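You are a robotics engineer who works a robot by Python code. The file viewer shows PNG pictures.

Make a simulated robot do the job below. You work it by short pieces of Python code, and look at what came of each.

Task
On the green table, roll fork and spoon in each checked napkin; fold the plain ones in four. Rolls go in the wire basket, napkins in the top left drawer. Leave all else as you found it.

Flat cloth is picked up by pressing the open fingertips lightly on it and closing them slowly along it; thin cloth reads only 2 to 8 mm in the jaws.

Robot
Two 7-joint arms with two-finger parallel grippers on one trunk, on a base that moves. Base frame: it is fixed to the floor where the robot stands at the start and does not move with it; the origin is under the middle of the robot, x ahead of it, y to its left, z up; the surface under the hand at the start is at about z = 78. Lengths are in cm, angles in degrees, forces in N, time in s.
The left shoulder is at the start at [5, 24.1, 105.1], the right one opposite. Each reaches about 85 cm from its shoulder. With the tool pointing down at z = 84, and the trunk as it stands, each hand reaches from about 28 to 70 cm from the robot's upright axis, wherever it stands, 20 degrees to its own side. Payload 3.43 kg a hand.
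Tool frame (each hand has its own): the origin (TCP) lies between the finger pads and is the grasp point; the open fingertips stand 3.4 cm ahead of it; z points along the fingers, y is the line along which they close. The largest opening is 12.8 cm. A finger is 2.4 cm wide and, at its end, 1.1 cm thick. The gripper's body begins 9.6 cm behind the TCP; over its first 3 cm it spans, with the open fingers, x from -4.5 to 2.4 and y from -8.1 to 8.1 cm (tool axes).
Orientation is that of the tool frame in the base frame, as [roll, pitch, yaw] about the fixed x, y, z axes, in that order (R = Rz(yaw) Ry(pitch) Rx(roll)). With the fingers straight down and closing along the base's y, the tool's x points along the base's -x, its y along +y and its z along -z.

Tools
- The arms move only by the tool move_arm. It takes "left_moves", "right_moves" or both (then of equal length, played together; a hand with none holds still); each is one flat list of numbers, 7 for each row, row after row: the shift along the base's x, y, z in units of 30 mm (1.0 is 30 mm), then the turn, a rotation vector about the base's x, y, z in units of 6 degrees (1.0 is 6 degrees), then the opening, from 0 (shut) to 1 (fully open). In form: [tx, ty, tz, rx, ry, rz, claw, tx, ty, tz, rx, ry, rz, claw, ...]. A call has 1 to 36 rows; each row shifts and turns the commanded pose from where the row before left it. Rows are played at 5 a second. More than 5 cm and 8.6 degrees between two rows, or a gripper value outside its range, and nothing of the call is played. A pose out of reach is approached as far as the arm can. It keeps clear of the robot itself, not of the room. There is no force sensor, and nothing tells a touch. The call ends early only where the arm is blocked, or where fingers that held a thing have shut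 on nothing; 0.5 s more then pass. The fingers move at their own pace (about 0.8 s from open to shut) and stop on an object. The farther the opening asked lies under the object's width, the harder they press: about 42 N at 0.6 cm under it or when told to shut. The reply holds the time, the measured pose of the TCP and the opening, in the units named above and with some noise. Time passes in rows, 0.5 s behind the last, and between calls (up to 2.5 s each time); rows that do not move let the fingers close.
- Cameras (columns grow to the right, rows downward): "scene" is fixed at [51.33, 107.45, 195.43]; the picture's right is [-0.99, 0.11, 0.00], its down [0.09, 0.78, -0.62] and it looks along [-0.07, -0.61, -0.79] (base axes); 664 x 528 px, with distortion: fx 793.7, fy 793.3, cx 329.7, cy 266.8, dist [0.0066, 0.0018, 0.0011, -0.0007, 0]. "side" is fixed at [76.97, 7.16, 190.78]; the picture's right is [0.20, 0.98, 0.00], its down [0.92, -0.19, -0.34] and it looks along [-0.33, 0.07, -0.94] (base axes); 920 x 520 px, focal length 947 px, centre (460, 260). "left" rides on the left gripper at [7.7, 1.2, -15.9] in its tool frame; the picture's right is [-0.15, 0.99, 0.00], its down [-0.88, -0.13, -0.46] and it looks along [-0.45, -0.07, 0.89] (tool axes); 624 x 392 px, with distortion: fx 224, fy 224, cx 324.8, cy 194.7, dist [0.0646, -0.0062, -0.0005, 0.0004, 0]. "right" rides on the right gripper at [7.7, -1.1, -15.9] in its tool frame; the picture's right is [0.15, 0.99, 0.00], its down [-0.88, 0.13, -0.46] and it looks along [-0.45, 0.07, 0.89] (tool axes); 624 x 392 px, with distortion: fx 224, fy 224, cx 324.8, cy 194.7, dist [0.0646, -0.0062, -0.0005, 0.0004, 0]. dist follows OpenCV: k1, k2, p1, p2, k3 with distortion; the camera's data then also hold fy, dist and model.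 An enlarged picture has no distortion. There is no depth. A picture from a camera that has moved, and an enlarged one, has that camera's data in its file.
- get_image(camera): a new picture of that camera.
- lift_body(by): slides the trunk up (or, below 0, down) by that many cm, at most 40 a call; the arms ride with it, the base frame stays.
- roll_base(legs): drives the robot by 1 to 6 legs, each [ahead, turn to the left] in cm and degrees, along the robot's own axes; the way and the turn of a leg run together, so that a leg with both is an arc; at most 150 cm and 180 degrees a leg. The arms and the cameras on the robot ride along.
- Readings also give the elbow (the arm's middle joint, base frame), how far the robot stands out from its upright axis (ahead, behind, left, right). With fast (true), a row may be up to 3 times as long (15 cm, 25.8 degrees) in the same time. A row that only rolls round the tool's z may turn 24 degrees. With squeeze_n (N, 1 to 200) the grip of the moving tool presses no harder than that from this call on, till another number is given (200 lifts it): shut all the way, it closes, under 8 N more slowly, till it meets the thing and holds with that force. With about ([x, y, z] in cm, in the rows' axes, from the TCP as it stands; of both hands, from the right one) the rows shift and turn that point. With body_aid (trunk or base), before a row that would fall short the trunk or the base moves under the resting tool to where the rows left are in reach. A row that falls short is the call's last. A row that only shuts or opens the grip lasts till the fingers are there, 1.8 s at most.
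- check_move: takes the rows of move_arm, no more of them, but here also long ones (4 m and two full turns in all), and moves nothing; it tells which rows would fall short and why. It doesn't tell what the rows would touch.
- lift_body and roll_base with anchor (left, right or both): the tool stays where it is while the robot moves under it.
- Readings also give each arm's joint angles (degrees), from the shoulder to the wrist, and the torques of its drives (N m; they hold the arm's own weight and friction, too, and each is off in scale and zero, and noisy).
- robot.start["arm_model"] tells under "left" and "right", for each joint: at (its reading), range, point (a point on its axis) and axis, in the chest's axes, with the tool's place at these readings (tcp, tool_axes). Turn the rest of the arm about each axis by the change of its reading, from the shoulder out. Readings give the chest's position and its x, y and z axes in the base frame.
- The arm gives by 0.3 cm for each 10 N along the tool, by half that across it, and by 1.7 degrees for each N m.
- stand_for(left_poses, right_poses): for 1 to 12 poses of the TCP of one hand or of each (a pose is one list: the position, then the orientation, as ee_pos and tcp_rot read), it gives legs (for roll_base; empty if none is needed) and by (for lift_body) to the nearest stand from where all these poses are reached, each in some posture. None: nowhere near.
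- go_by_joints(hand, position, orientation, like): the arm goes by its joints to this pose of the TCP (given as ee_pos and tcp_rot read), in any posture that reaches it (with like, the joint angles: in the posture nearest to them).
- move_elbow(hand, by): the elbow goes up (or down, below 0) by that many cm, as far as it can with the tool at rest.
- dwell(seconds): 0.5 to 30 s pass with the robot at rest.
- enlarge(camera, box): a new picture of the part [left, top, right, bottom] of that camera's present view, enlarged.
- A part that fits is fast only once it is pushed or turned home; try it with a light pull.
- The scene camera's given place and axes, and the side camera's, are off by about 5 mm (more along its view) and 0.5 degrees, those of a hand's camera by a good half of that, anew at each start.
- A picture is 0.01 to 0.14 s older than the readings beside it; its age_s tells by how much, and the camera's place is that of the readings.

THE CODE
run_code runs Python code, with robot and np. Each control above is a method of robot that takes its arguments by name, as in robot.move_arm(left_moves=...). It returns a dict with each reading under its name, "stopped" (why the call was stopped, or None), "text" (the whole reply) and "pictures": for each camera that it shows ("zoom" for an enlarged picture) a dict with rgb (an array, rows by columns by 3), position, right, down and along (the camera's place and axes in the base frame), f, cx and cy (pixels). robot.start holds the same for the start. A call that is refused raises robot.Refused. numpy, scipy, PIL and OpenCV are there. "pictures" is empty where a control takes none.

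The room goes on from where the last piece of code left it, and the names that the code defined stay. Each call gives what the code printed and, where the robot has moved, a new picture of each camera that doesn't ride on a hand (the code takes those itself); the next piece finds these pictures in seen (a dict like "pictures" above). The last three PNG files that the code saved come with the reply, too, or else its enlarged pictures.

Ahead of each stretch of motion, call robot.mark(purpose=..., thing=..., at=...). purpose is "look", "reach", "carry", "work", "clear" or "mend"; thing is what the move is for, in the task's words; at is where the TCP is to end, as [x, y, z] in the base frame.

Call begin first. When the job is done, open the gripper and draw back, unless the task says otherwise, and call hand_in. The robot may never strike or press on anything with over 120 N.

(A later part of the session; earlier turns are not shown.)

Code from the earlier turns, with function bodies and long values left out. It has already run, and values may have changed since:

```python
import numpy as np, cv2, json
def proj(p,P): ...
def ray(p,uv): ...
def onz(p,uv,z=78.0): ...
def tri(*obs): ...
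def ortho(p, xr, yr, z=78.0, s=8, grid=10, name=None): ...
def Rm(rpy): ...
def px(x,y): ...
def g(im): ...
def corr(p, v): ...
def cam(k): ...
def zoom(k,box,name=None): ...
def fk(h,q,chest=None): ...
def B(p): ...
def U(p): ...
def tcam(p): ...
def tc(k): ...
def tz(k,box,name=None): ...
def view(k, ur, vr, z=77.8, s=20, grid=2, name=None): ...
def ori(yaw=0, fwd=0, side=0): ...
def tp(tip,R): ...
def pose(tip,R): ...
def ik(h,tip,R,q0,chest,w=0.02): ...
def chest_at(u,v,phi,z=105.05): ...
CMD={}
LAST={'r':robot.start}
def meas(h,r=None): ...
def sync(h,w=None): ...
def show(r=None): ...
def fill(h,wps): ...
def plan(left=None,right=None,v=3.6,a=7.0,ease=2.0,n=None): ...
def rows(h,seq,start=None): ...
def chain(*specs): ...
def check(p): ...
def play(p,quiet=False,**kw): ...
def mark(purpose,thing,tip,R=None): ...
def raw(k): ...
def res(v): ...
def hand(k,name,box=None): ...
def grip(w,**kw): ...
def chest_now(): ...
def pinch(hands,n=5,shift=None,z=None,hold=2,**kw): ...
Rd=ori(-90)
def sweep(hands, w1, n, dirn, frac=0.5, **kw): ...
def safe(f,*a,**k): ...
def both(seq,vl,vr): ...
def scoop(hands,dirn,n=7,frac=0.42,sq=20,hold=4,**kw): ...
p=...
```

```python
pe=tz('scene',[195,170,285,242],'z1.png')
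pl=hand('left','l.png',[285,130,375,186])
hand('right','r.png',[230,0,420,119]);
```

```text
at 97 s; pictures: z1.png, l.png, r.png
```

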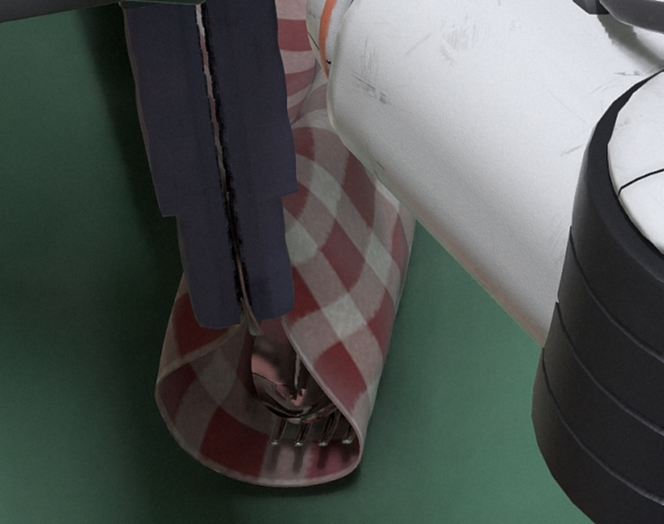

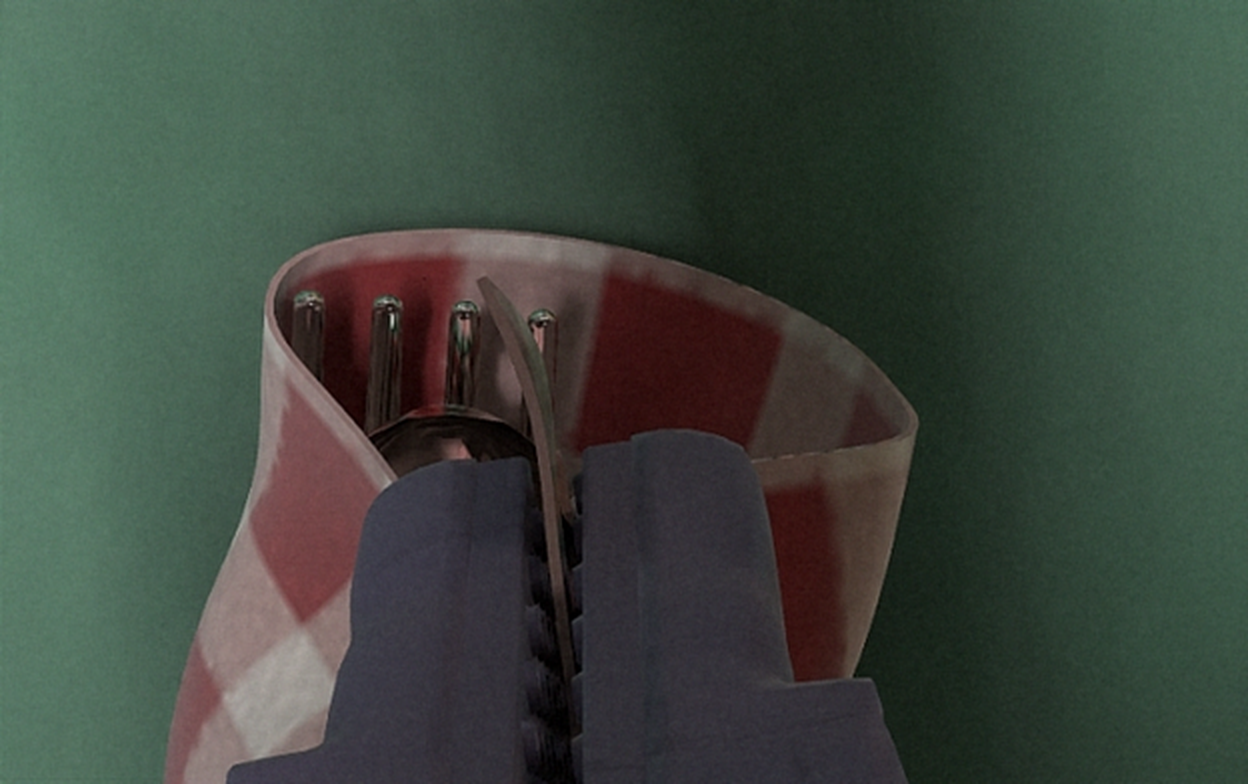

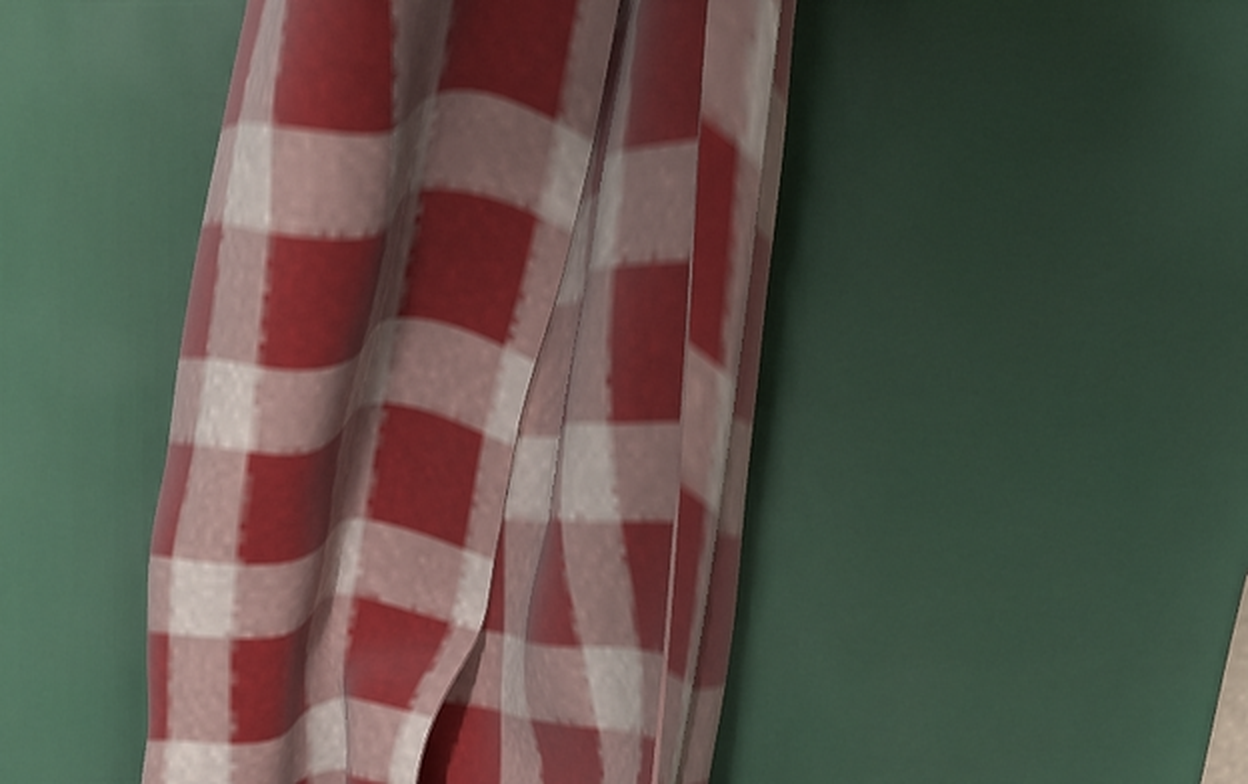

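```python
mark('mend','red checked napkin',(62,-4.6,80.8))
p=chain(dict(left=[((61,-4.5,83.3),ori(-90,fwd=-4)),((62,-4.6,80.6),ori(-90,fwd=-8))],right=[((62.8,-28.2,85),),((64.6,-28.2,82.3),)],v=1.4),
        dict(left=[(None,None,4.4)],n=3))
check(p); play(p)
hand('left','l.png',[225,90,425,215]);hand('right','r.png',[165,0,485,200]);pe=tz('scene',[170,170,280,256],'z1.png')
```

```text
check: 10 rows; every row is in reach
t 99.7 stopped None base [13.02, 0.3, 0.1] chest [13.0, -0.01, 105.01]
  left tip [62.05 -4.58 80.52] err [ 0.05  0.02 -0.08] [-0.1  0.2 -0.1] w 4.43 q [97.3, 12.9, -97.4, 71.9, 106.1, -90.0, -24.0] tq [15.7, -0.42, 6.22, -1.31, -0.02, -0.22, 0.02]
  right tip [ 64.7  -28.13  82.18] err [ 0.1   0.07 -0.12] [-0.1 -0.2 -0.1] w 0.18 q [110.1, 28.6, -115.5, 76.7, -69.2, 79.6, -55.6] tq [15.44, -0.93, 6.09, -1.67, -0.01, -0.01, 0.0]
at 100 s; pictures: scene, side, l.png, r.png, z1.png
```

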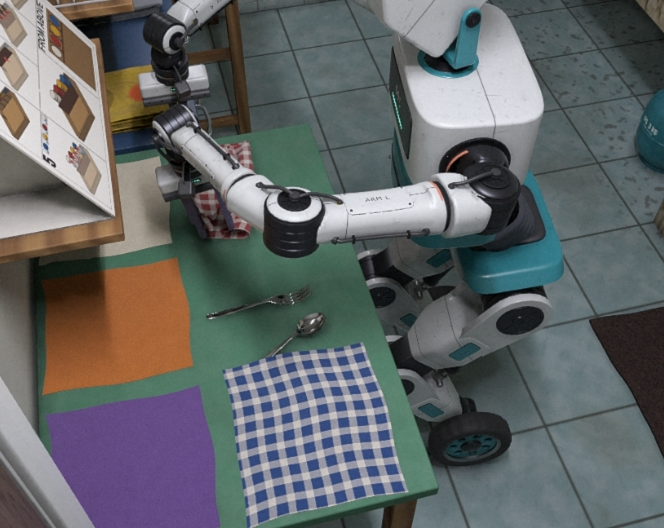

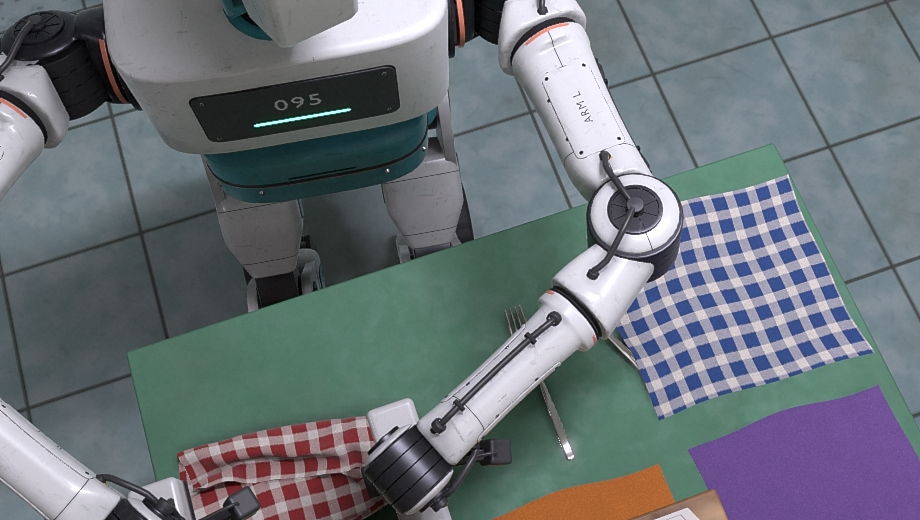

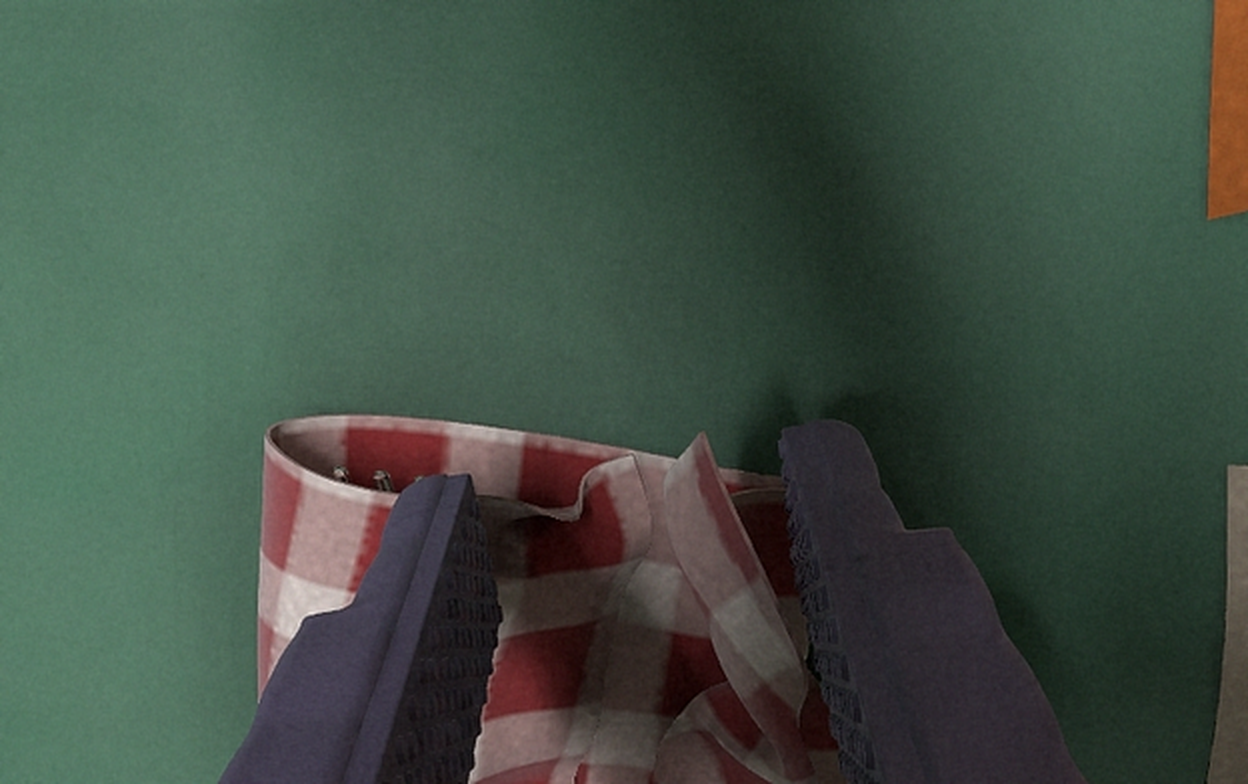

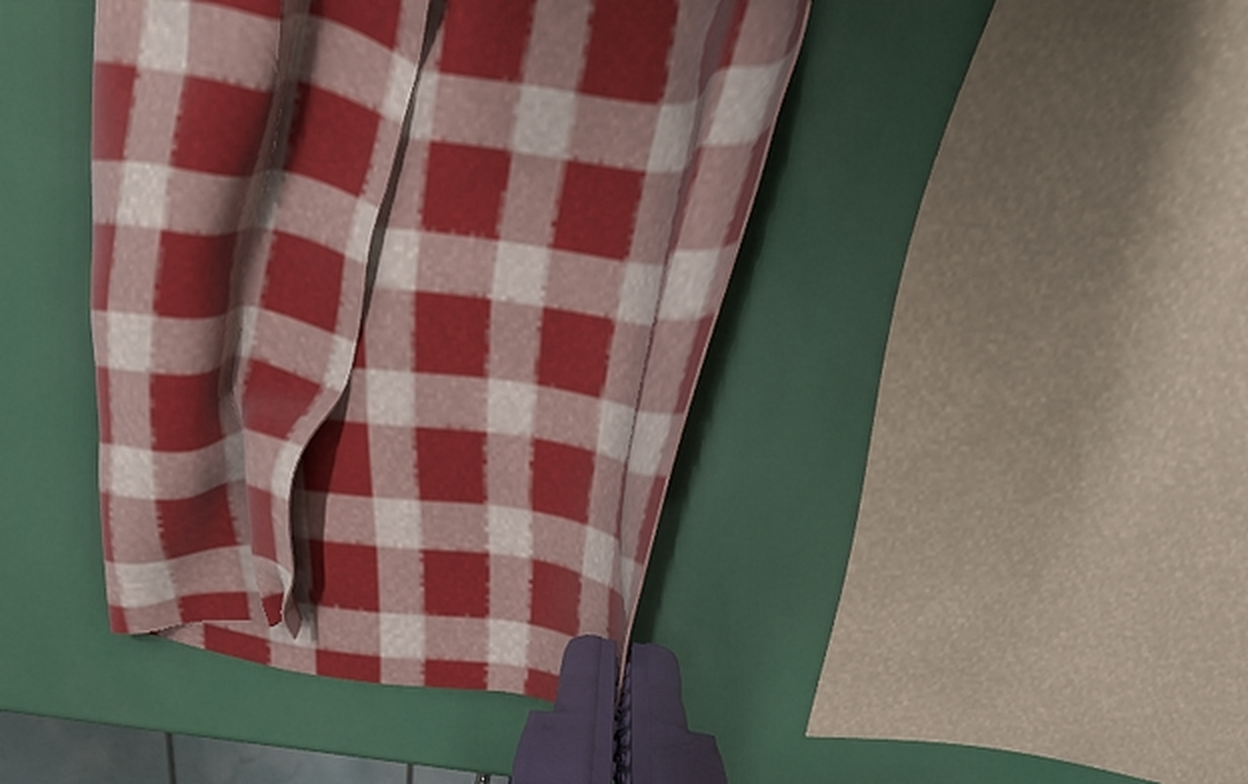

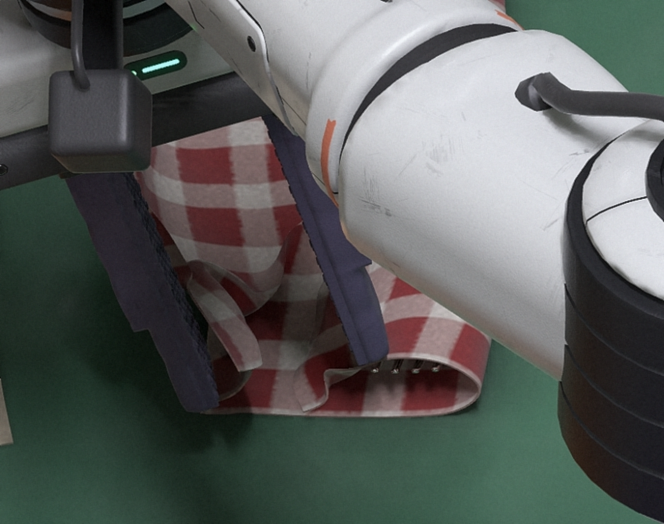

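```python
pl=hand('left','l.png',[295,135,395,198]); pe2=tz('scene',[190,205,240,245],'z1.png'); pl0=tz('left',[225,90,425,215])
print('B corner',tri((pl0,(350,216.5)),(pe,(243,372))),tri((pl0,(333,241)),(pe,(260,363))))
print('A corner',tri((pl0,(317,228.5)),(pe,(305,410))))
print('A rear',tri((pl0,(134,218)),(pe,(483,388))), 'tine',tri((pl0,(170,236)),(pe,(437,368))))
print('B edge far',tri((pl0,(400,358)),(pe,(190,265))))
```

```text
B corner (array([63.36, -2.94, 81.82]), [0.05, 0.05]) (array([62.73, -3.84, 81.1 ]), [0.01, 0.01])
A corner (array([61.58, -4.72, 77.48]), [0.05, 0.05])
A rear (array([55.84, -3.33, 78.56]), [0.04, 0.04]) tine (array([57.21, -3.84, 79.31]), [0.0, 0.0])
B edge far (array([64.35, -6.64, 83.1 ]), [0.09, 0.09])
at 100 s; pictures: l.png, z1.png
```

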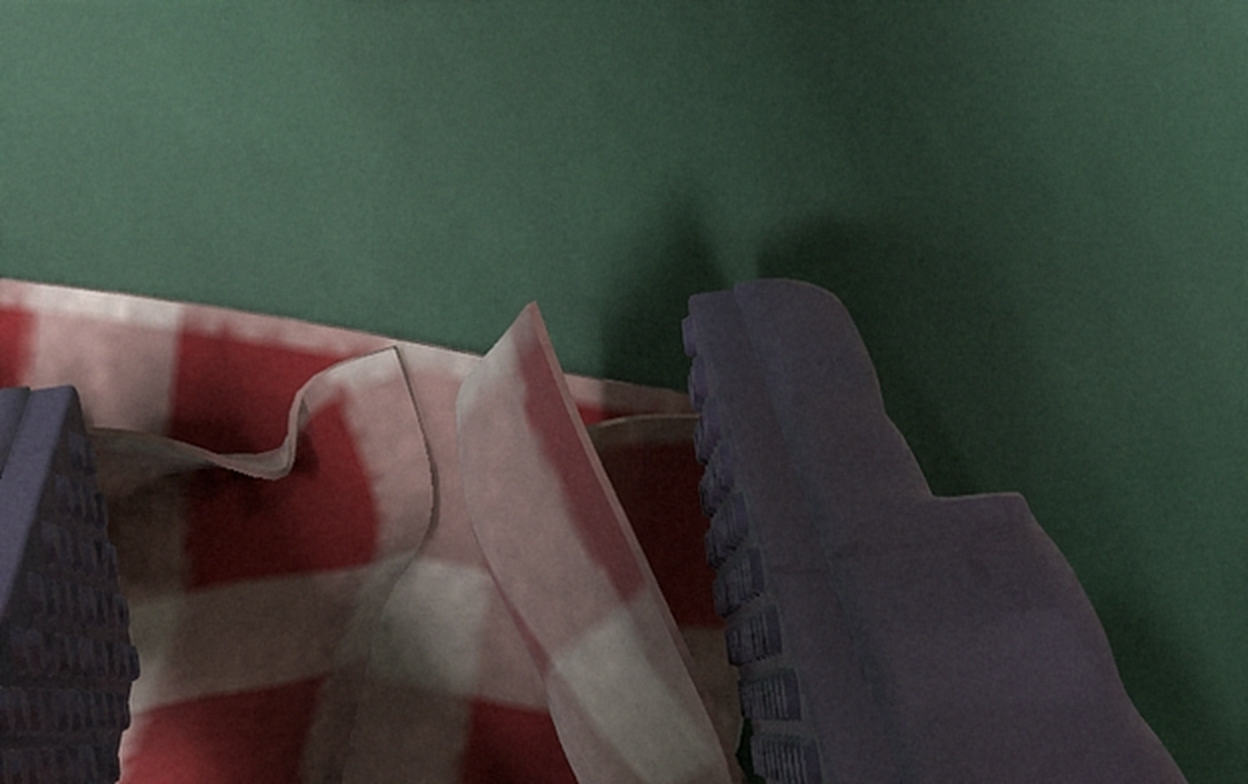

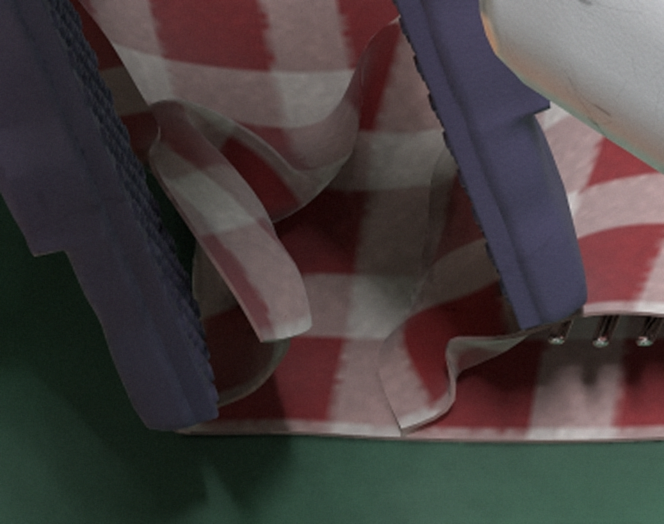

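```python
mark('mend','red checked napkin',(63.4,-4.9,80.6))
play(chain(dict(left=[((62.8,-4.8,80.7),ori(-90,fwd=-4),2.6),((63.3,-4.9,80.5),Rd,0.0)],n=4),dict(left=[(None,None,0.0)],n=3)),squeeze_n=25)
hand('left','l.png',[265,120,405,208])
if LAST['r']['left_grip_width']>0.15:
    mark('mend','red checked napkin',(67.5,-5,82))
    play(chain(dict(left=[((65.3,-5,82.2),),((67.3,-5,82.0),)],right=[((65.6,-28.5,82),),((66.3,-28.8,81.5),)],v=1.2)))
pl=hand('left','l2.png',[185,90,425,240]);pe=tz('scene',[170,170,280,256],'z1.png')
view('side',(46,70),(-36,0),z=79,s=28,name='o1.png');
```

```text
t 101.5 stopped None base [13.02, 0.3, 0.1] chest [13.0, -0.0, 105.0]
  left tip [63.32 -4.9  80.42] err [ 0.02  0.   -0.08] [-0.1  0.1 -0. ] w 0.18 q [100.0, 14.2, -100.1, 78.7, 101.1, -84.4, -18.9] tq [14.49, 0.15, 6.96, -1.04, -0.13, 0.01, 0.04]
  right tip [ 64.7  -28.13  82.19] err [ 0.1   0.07 -0.11] [-0.1 -0.2 -0.1] w 0.18 q [110.1, 28.6, -115.4, 76.7, -69.2, 79.6, -55.6] tq [15.51, -0.74, 6.07, -1.71, 0.0, -0.02, 0.0]
t 103.3 stopped None base [13.02, 0.3, 0.1] chest [13.0, -0.0, 105.0]
  left tip [67.41 -5.02 81.99] err [ 0.11 -0.02 -0.01] [-0.1  0.1 -0.1] w 0.22 q [99.6, 10.3, -98.6, 65.7, 101.5, -87.6, -27.6] tq [15.57, 0.19, 6.54, -1.8, -0.09, -0.11, -0.03]
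  right tip [ 66.36 -28.68  81.39] err [ 0.06  0.12 -0.11] [-0.1 -0.2 -0.1] w 0.18 q [107.9, 26.6, -115.2, 71.1, -69.3, 79.7, -58.8] tq [16.45, -0.18, 5.79, -1.39, 0.0, -0.01, 0.0]
at 103 s; pictures: scene, side, l2.png, z1.png, o1.png
```

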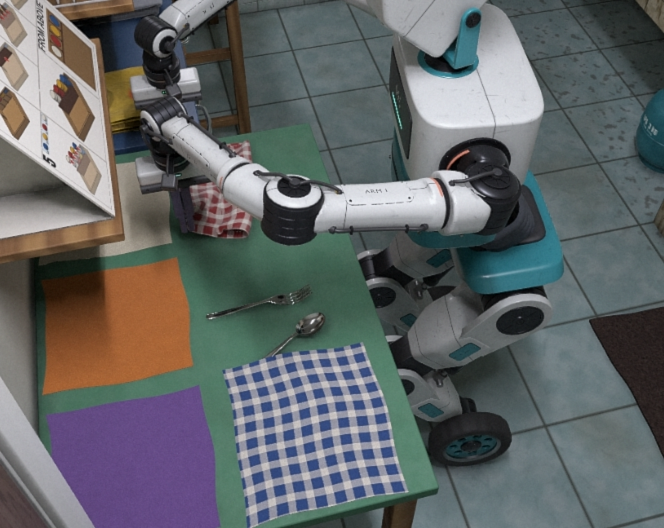

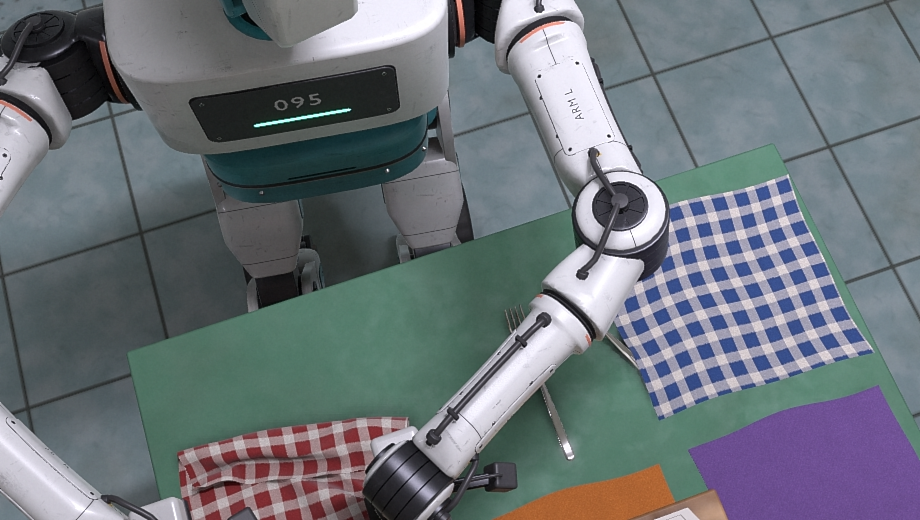

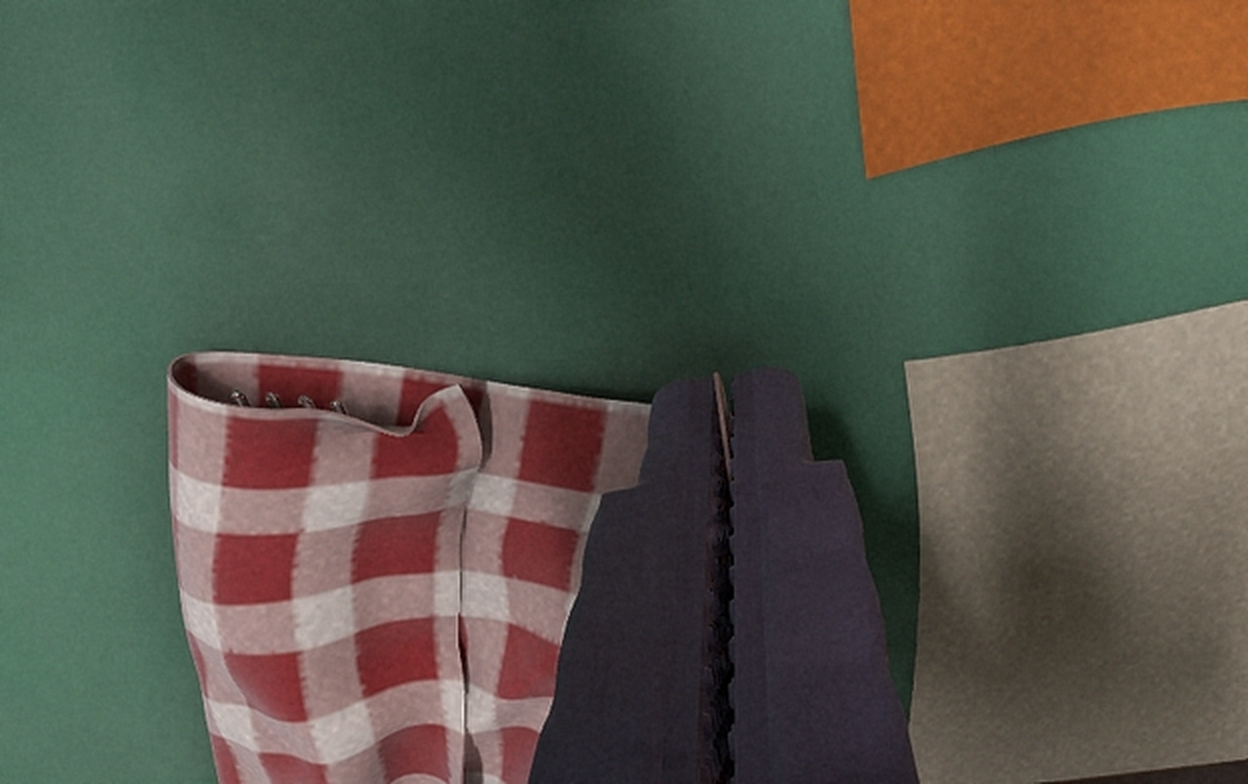

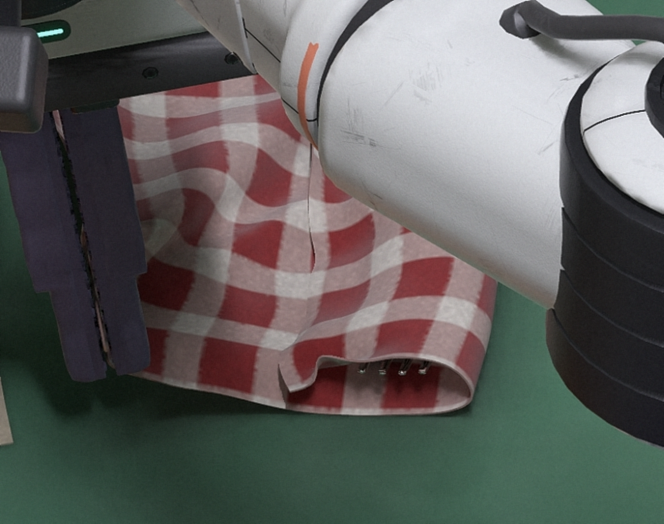

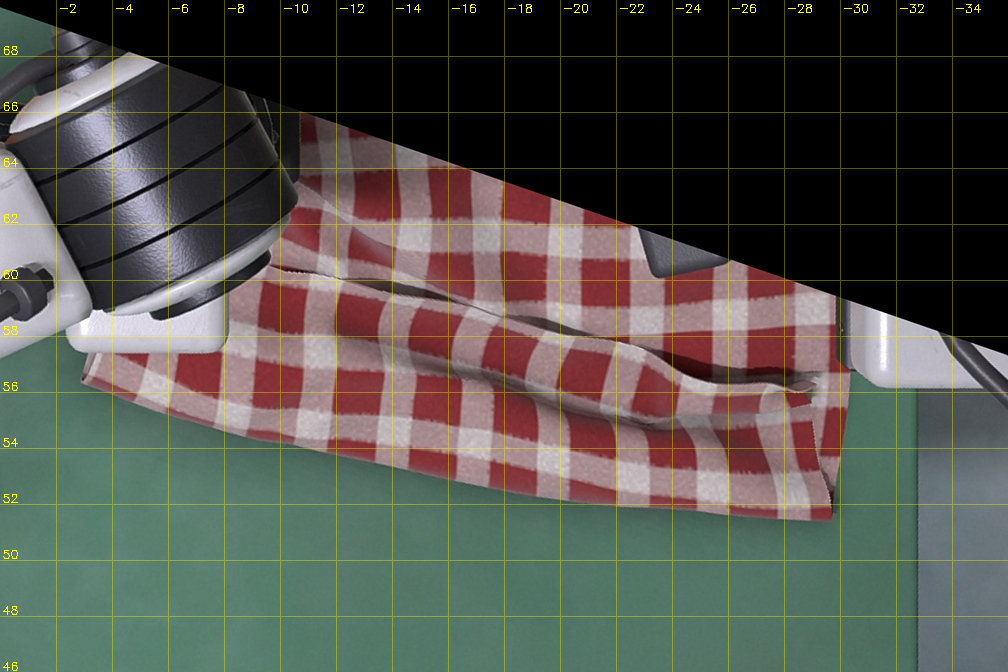

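```python
mark('work','red checked napkin',(58.5,-3.6,86.5))
Rs=ori(-100)
p=chain(dict(left=[((65,-4.6,84.8),ori(-94)),((59.6,-3.8,86.4),Rs)],right=[((63,-28.3,86),ori(-94)),((55.2,-27.2,88.4),Rs)],v=1.4))
check(p); play(p)
pl=hand('left','l.png',[245,110,405,210]);pe=tz('scene',[190,170,290,250],'z1.png');hand('right','r.png',[165,0,485,200])
```

```text
check: 12 rows; every row is in reach
t 106.1 stopped None base [13.02, 0.3, 0.1] chest [13.0, -0.0, 104.99]
  left tip [59.69 -3.81 86.35] err [ 0.09 -0.01 -0.05] [0.  0.  0.2] w 0.18 q [105.5, 18.1, -95.5, 87.7, 104.7, -90.0, -22.8] tq [13.64, -0.2, 6.68, -1.6, 0.01, -0.16, -0.07]
  right tip [ 55.28 -27.13  88.33] err [ 0.08  0.07 -0.07] [-0.  -0.2  0.2] w 0.18 q [122.7, 39.5, -114.4, 100.6, -66.2, 83.6, -33.7] tq [12.13, -2.26, 6.25, -2.17, 0.02, 0.07, -0.04]
at 106 s; pictures: scene, side, l.png, z1.png, r.png
```

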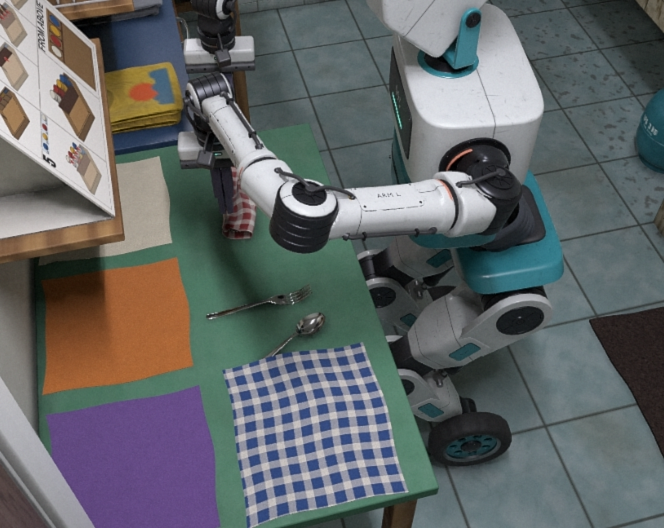

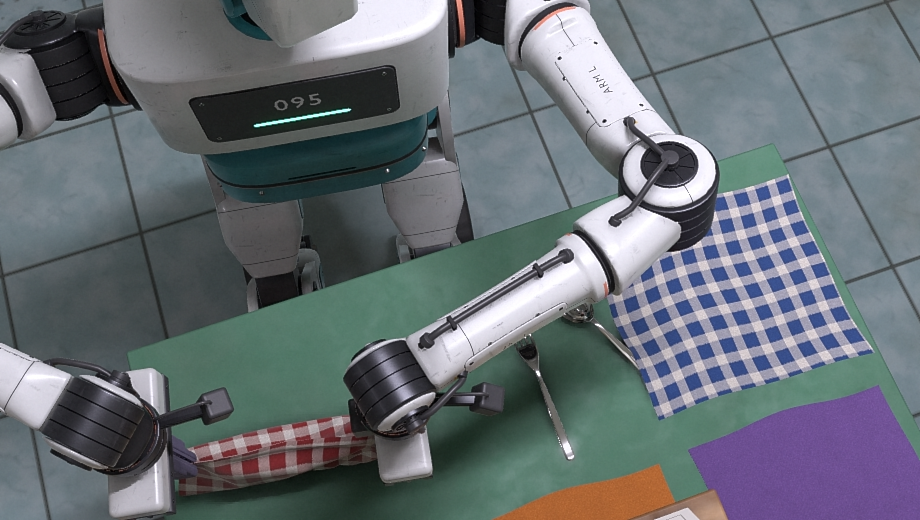

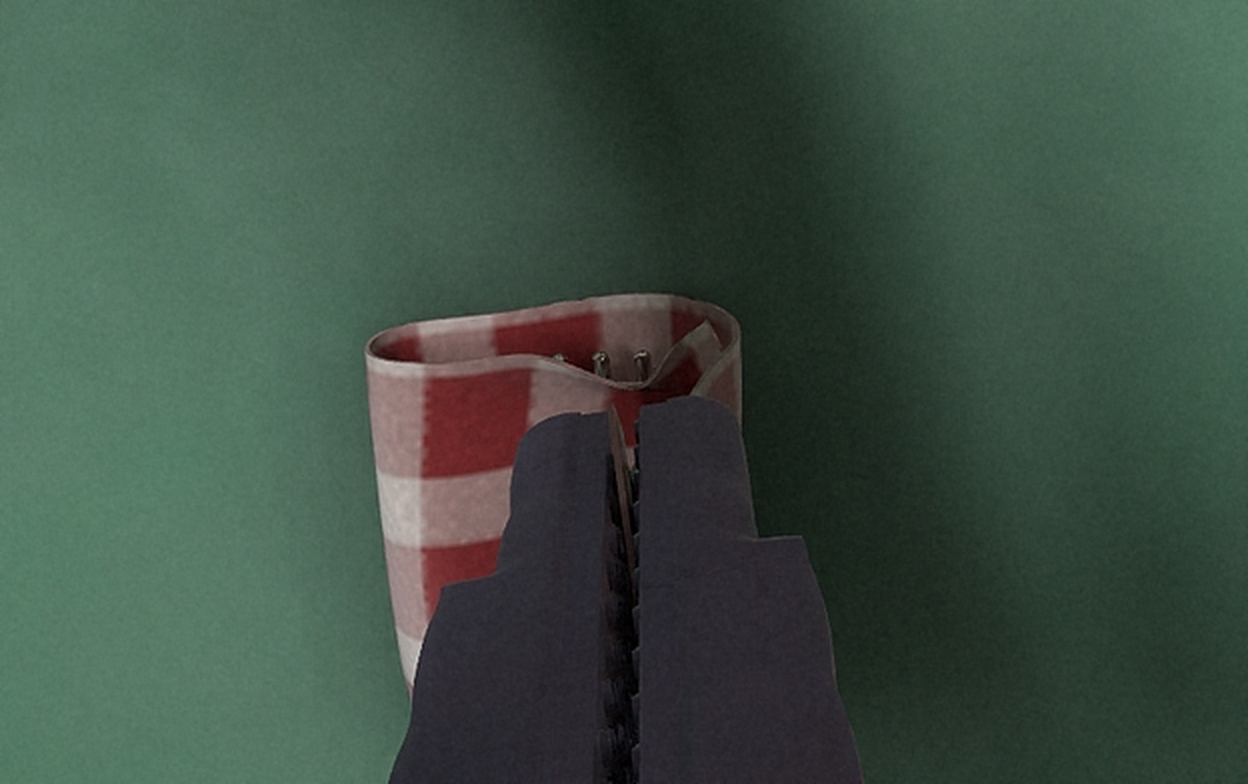

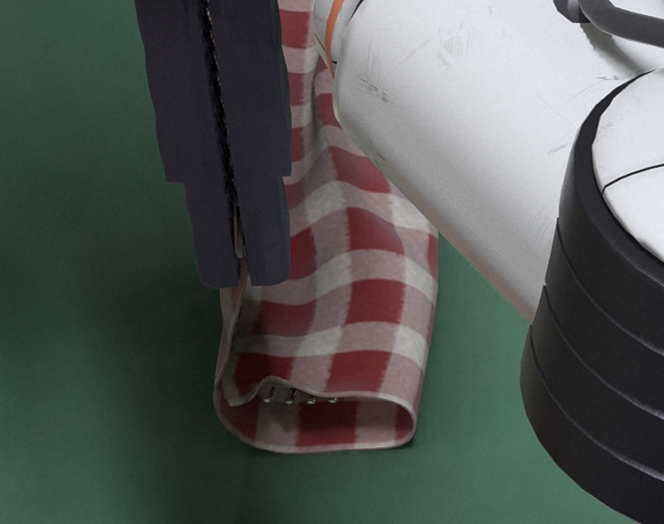

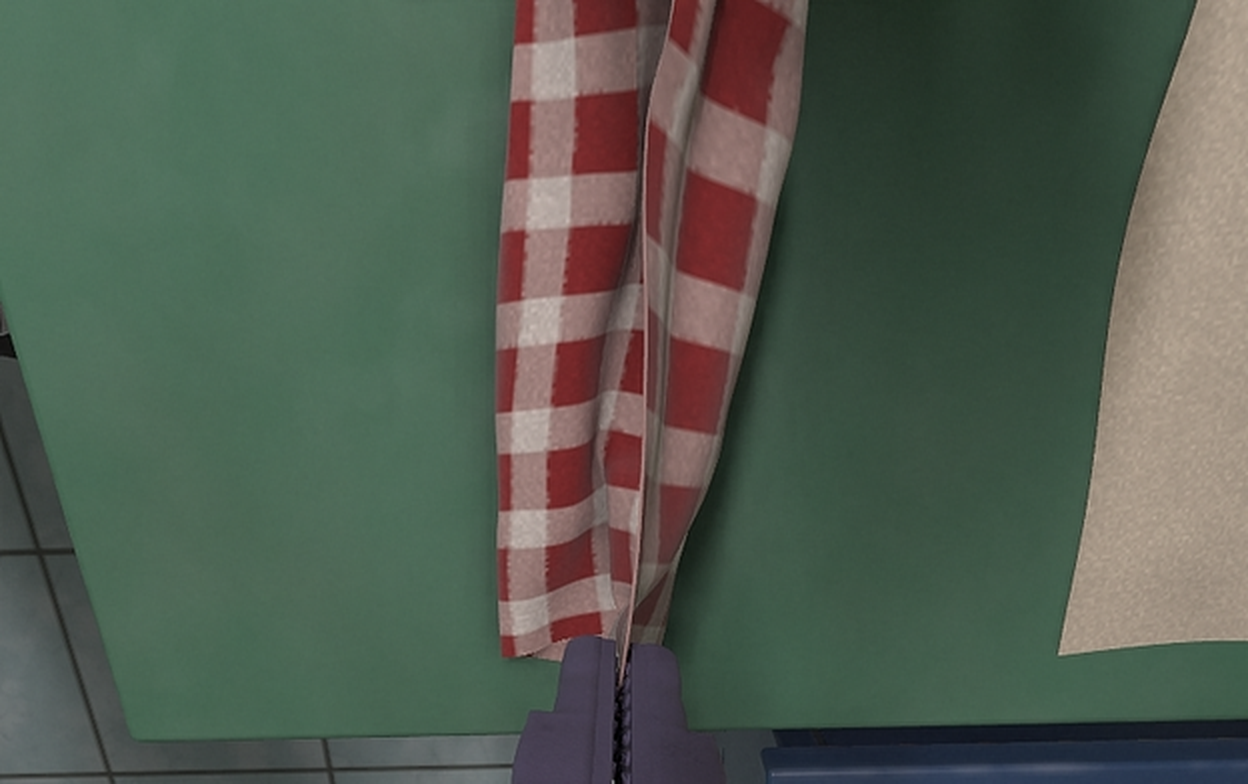

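```python
mark('work','red checked napkin',(54,-2.4,81.5))
p=chain(dict(left=[((58.6,-3.2,87.1),)],right=[((54.2,-27.5,89.2),)],v=0.8))
play(p,quiet=True)
pl=hand('left','l.png',[245,110,405,210]);hand('right','r.png',[165,0,485,200])
view('side',(44,68),(-36,0),z=79.5,s=28,name='o1.png');show()
```

```text
t 107.6 stopped None base [13.02, 0.3, 0.1] chest [13.0, -0.0, 105.04]
  left tip [58.73 -3.16 87.08] err [ 0.13  0.04 -0.02] [0.  0.  0.2] w 0.18 q [106.3, 19.6, -94.8, 90.6, 105.3, -90.6, -21.4] tq [14.08, 0.74, 7.21, -1.74, -0.03, -0.18, -0.05]
  right tip [ 54.29 -27.38  89.04] err [ 0.09  0.12 -0.16] [-0.  -0.1 -0.3] w 0.18 q [124.8, 40.7, -115.2, 102.6, -65.2, 83.8, -33.0] tq [12.15, -2.2, 6.16, -2.31, 0.02, 0.06, 0.01]
at 108 s; pictures: scene, side, l.png, r.png, o1.png
```

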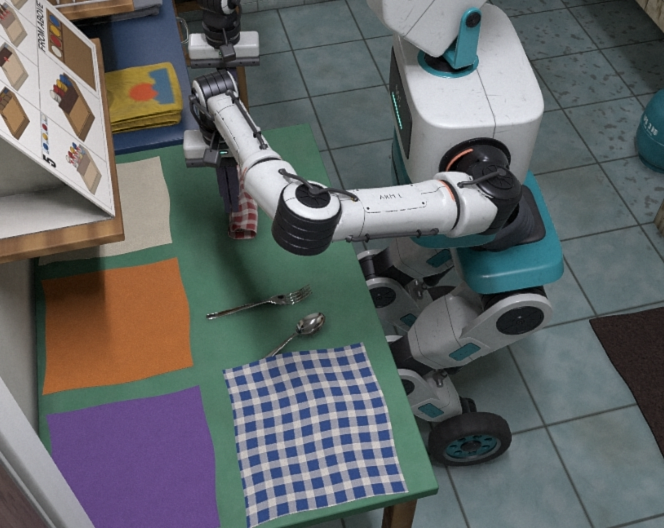

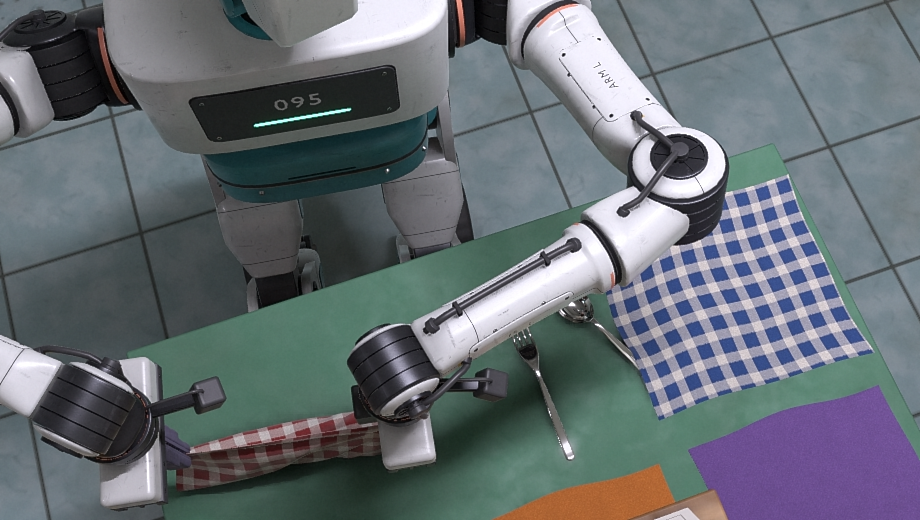

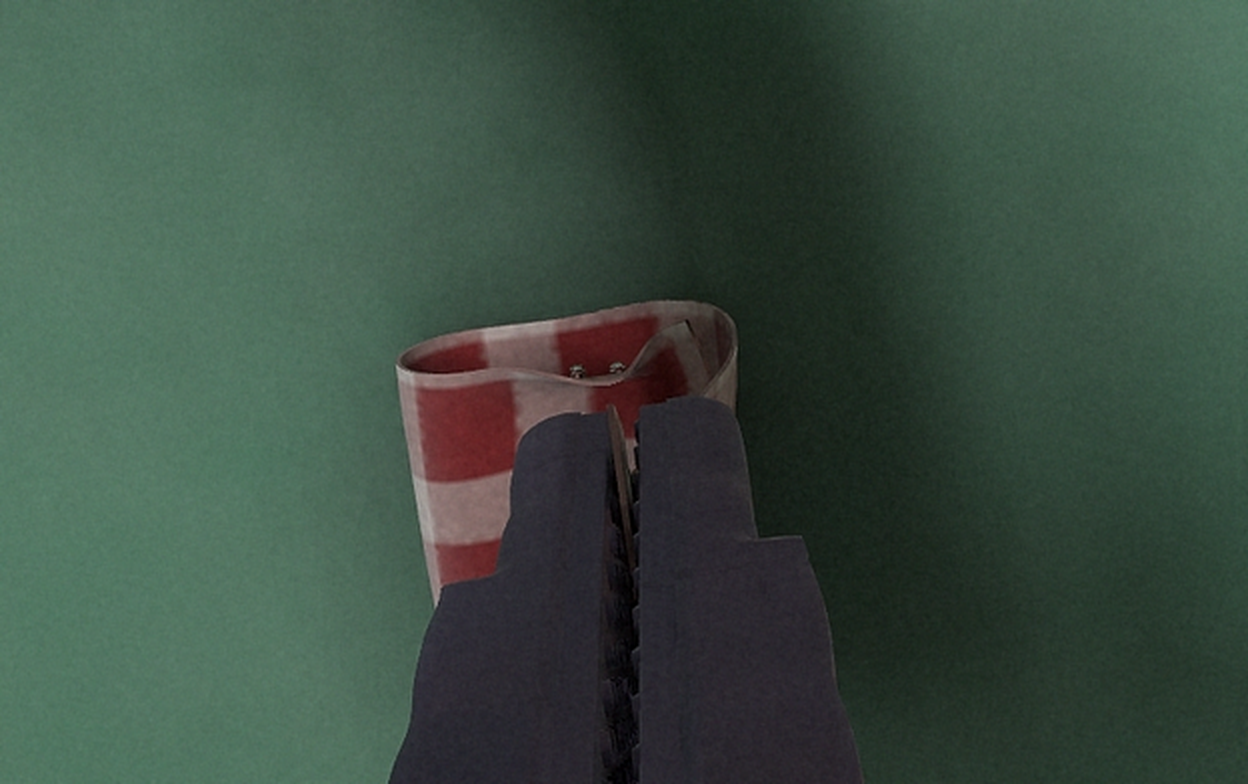

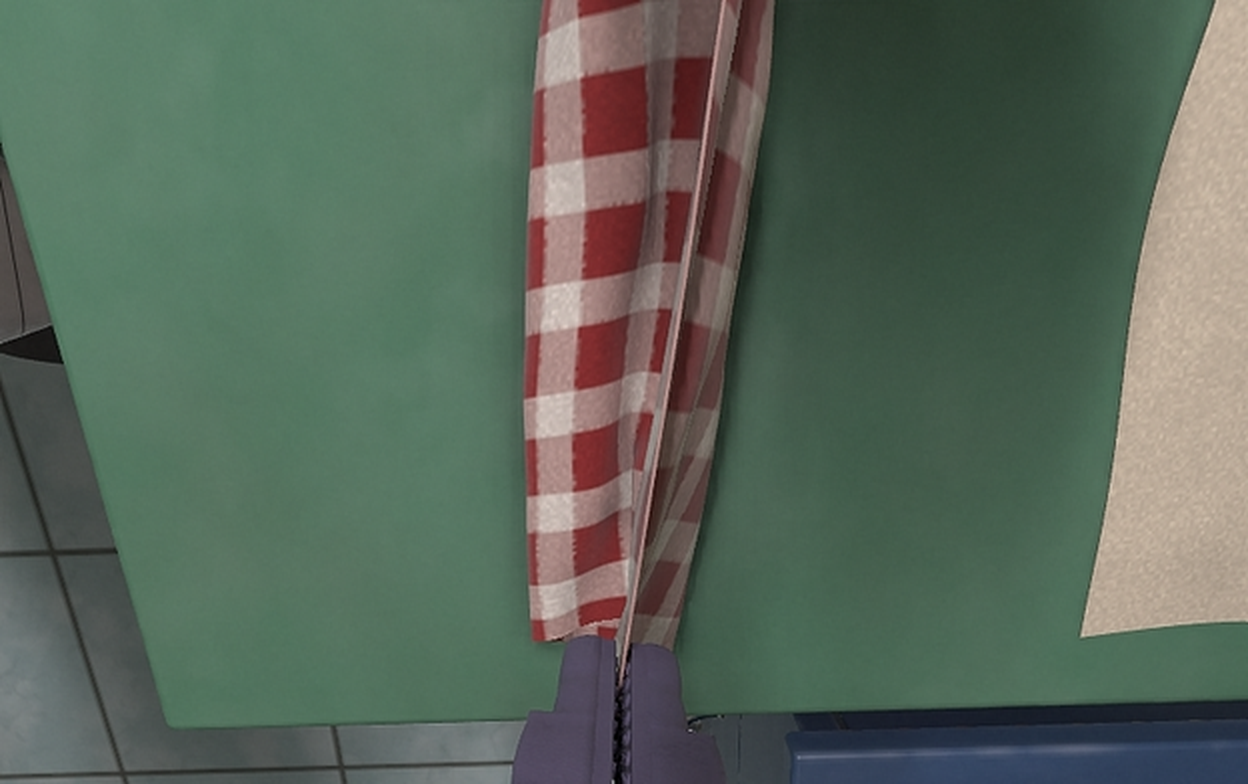

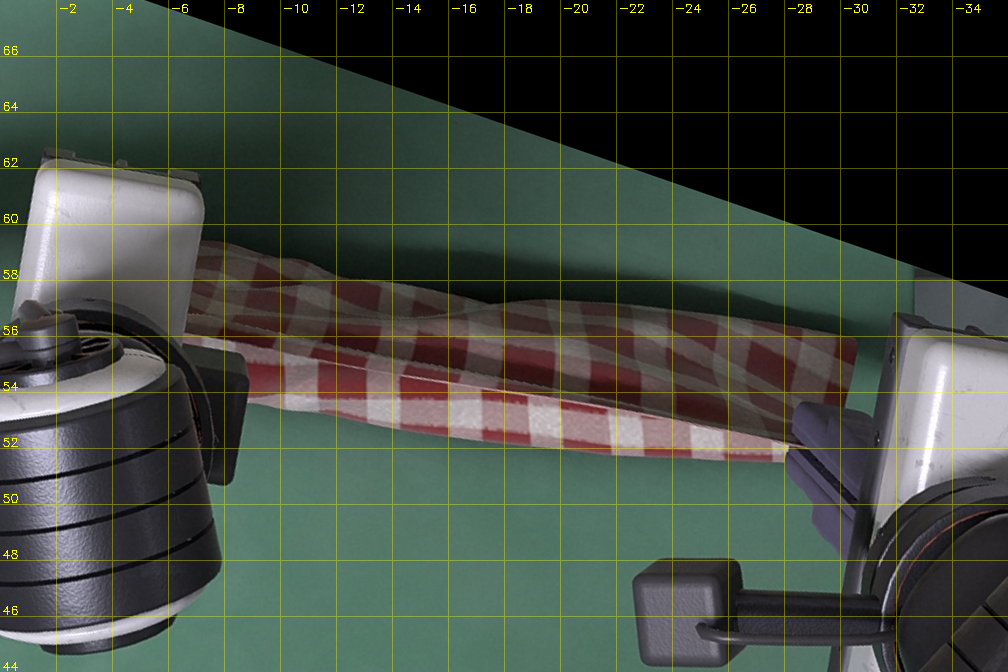

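```python
mark('work','red checked napkin',(53.2,-2.9,80.3))
R1=ori(-100,fwd=6);R2=ori(-100,fwd=12)
p=chain(dict(left=[((56.2,-3.0,86.0),R1),((54.0,-2.9,83.3),R2),((53.2,-2.9,80.3),R2)],right=[((50.7,-27.0,87.6),R1),((47.6,-26.6,84.0),R2),((46.5,-26.5,79.8),R2)],v=1.5))
check(p); play(p,quiet=True)
pl=hand('left','l0.png',[265,110,425,210])
mark('clear','red checked napkin',(52.6,-2.9,80.5))
play(chain(dict(left=[((52.9,-2.9,80.3),None,2.0),((52.5,-2.8,80.6),None,3.4)],right=[((46.3,-26.5,79.8),None,2.0),((46,-26.5,80.1),None,3.4)],n=4)))
pl=hand('left','l.png',[265,110,425,210])
view('side',(42,66),(-36,0),z=79.5,s=28,name='o1.png');
```

```text
check: 12 rows; every row is in reach
t 111.7 stopped None base [13.02, 0.3, 0.1] chest [12.99, -0.0, 104.97]
  left tip [52.59 -2.73 80.58] err [ 0.09  0.07 -0.02] [-0.2 -0.  -0. ] w 3.46 q [105.8, 21.1, -101.5, 117.0, 88.7, -80.9, 3.5] tq [12.06, 0.73, 6.38, -1.31, -0.2, -0.13, -0.04]
  right tip [ 46.1  -26.4   80.02] err [ 0.1   0.1  -0.08] [0.2 0.1 0.1] w 3.38 q [123.4, 53.7, -122.8, 137.0, -92.0, 68.7, -7.9] tq [9.17, -2.23, 5.39, -0.55, -0.12, -0.04, -0.01]
at 112 s; pictures: scene, side, l0.png, l.png, o1.png
```

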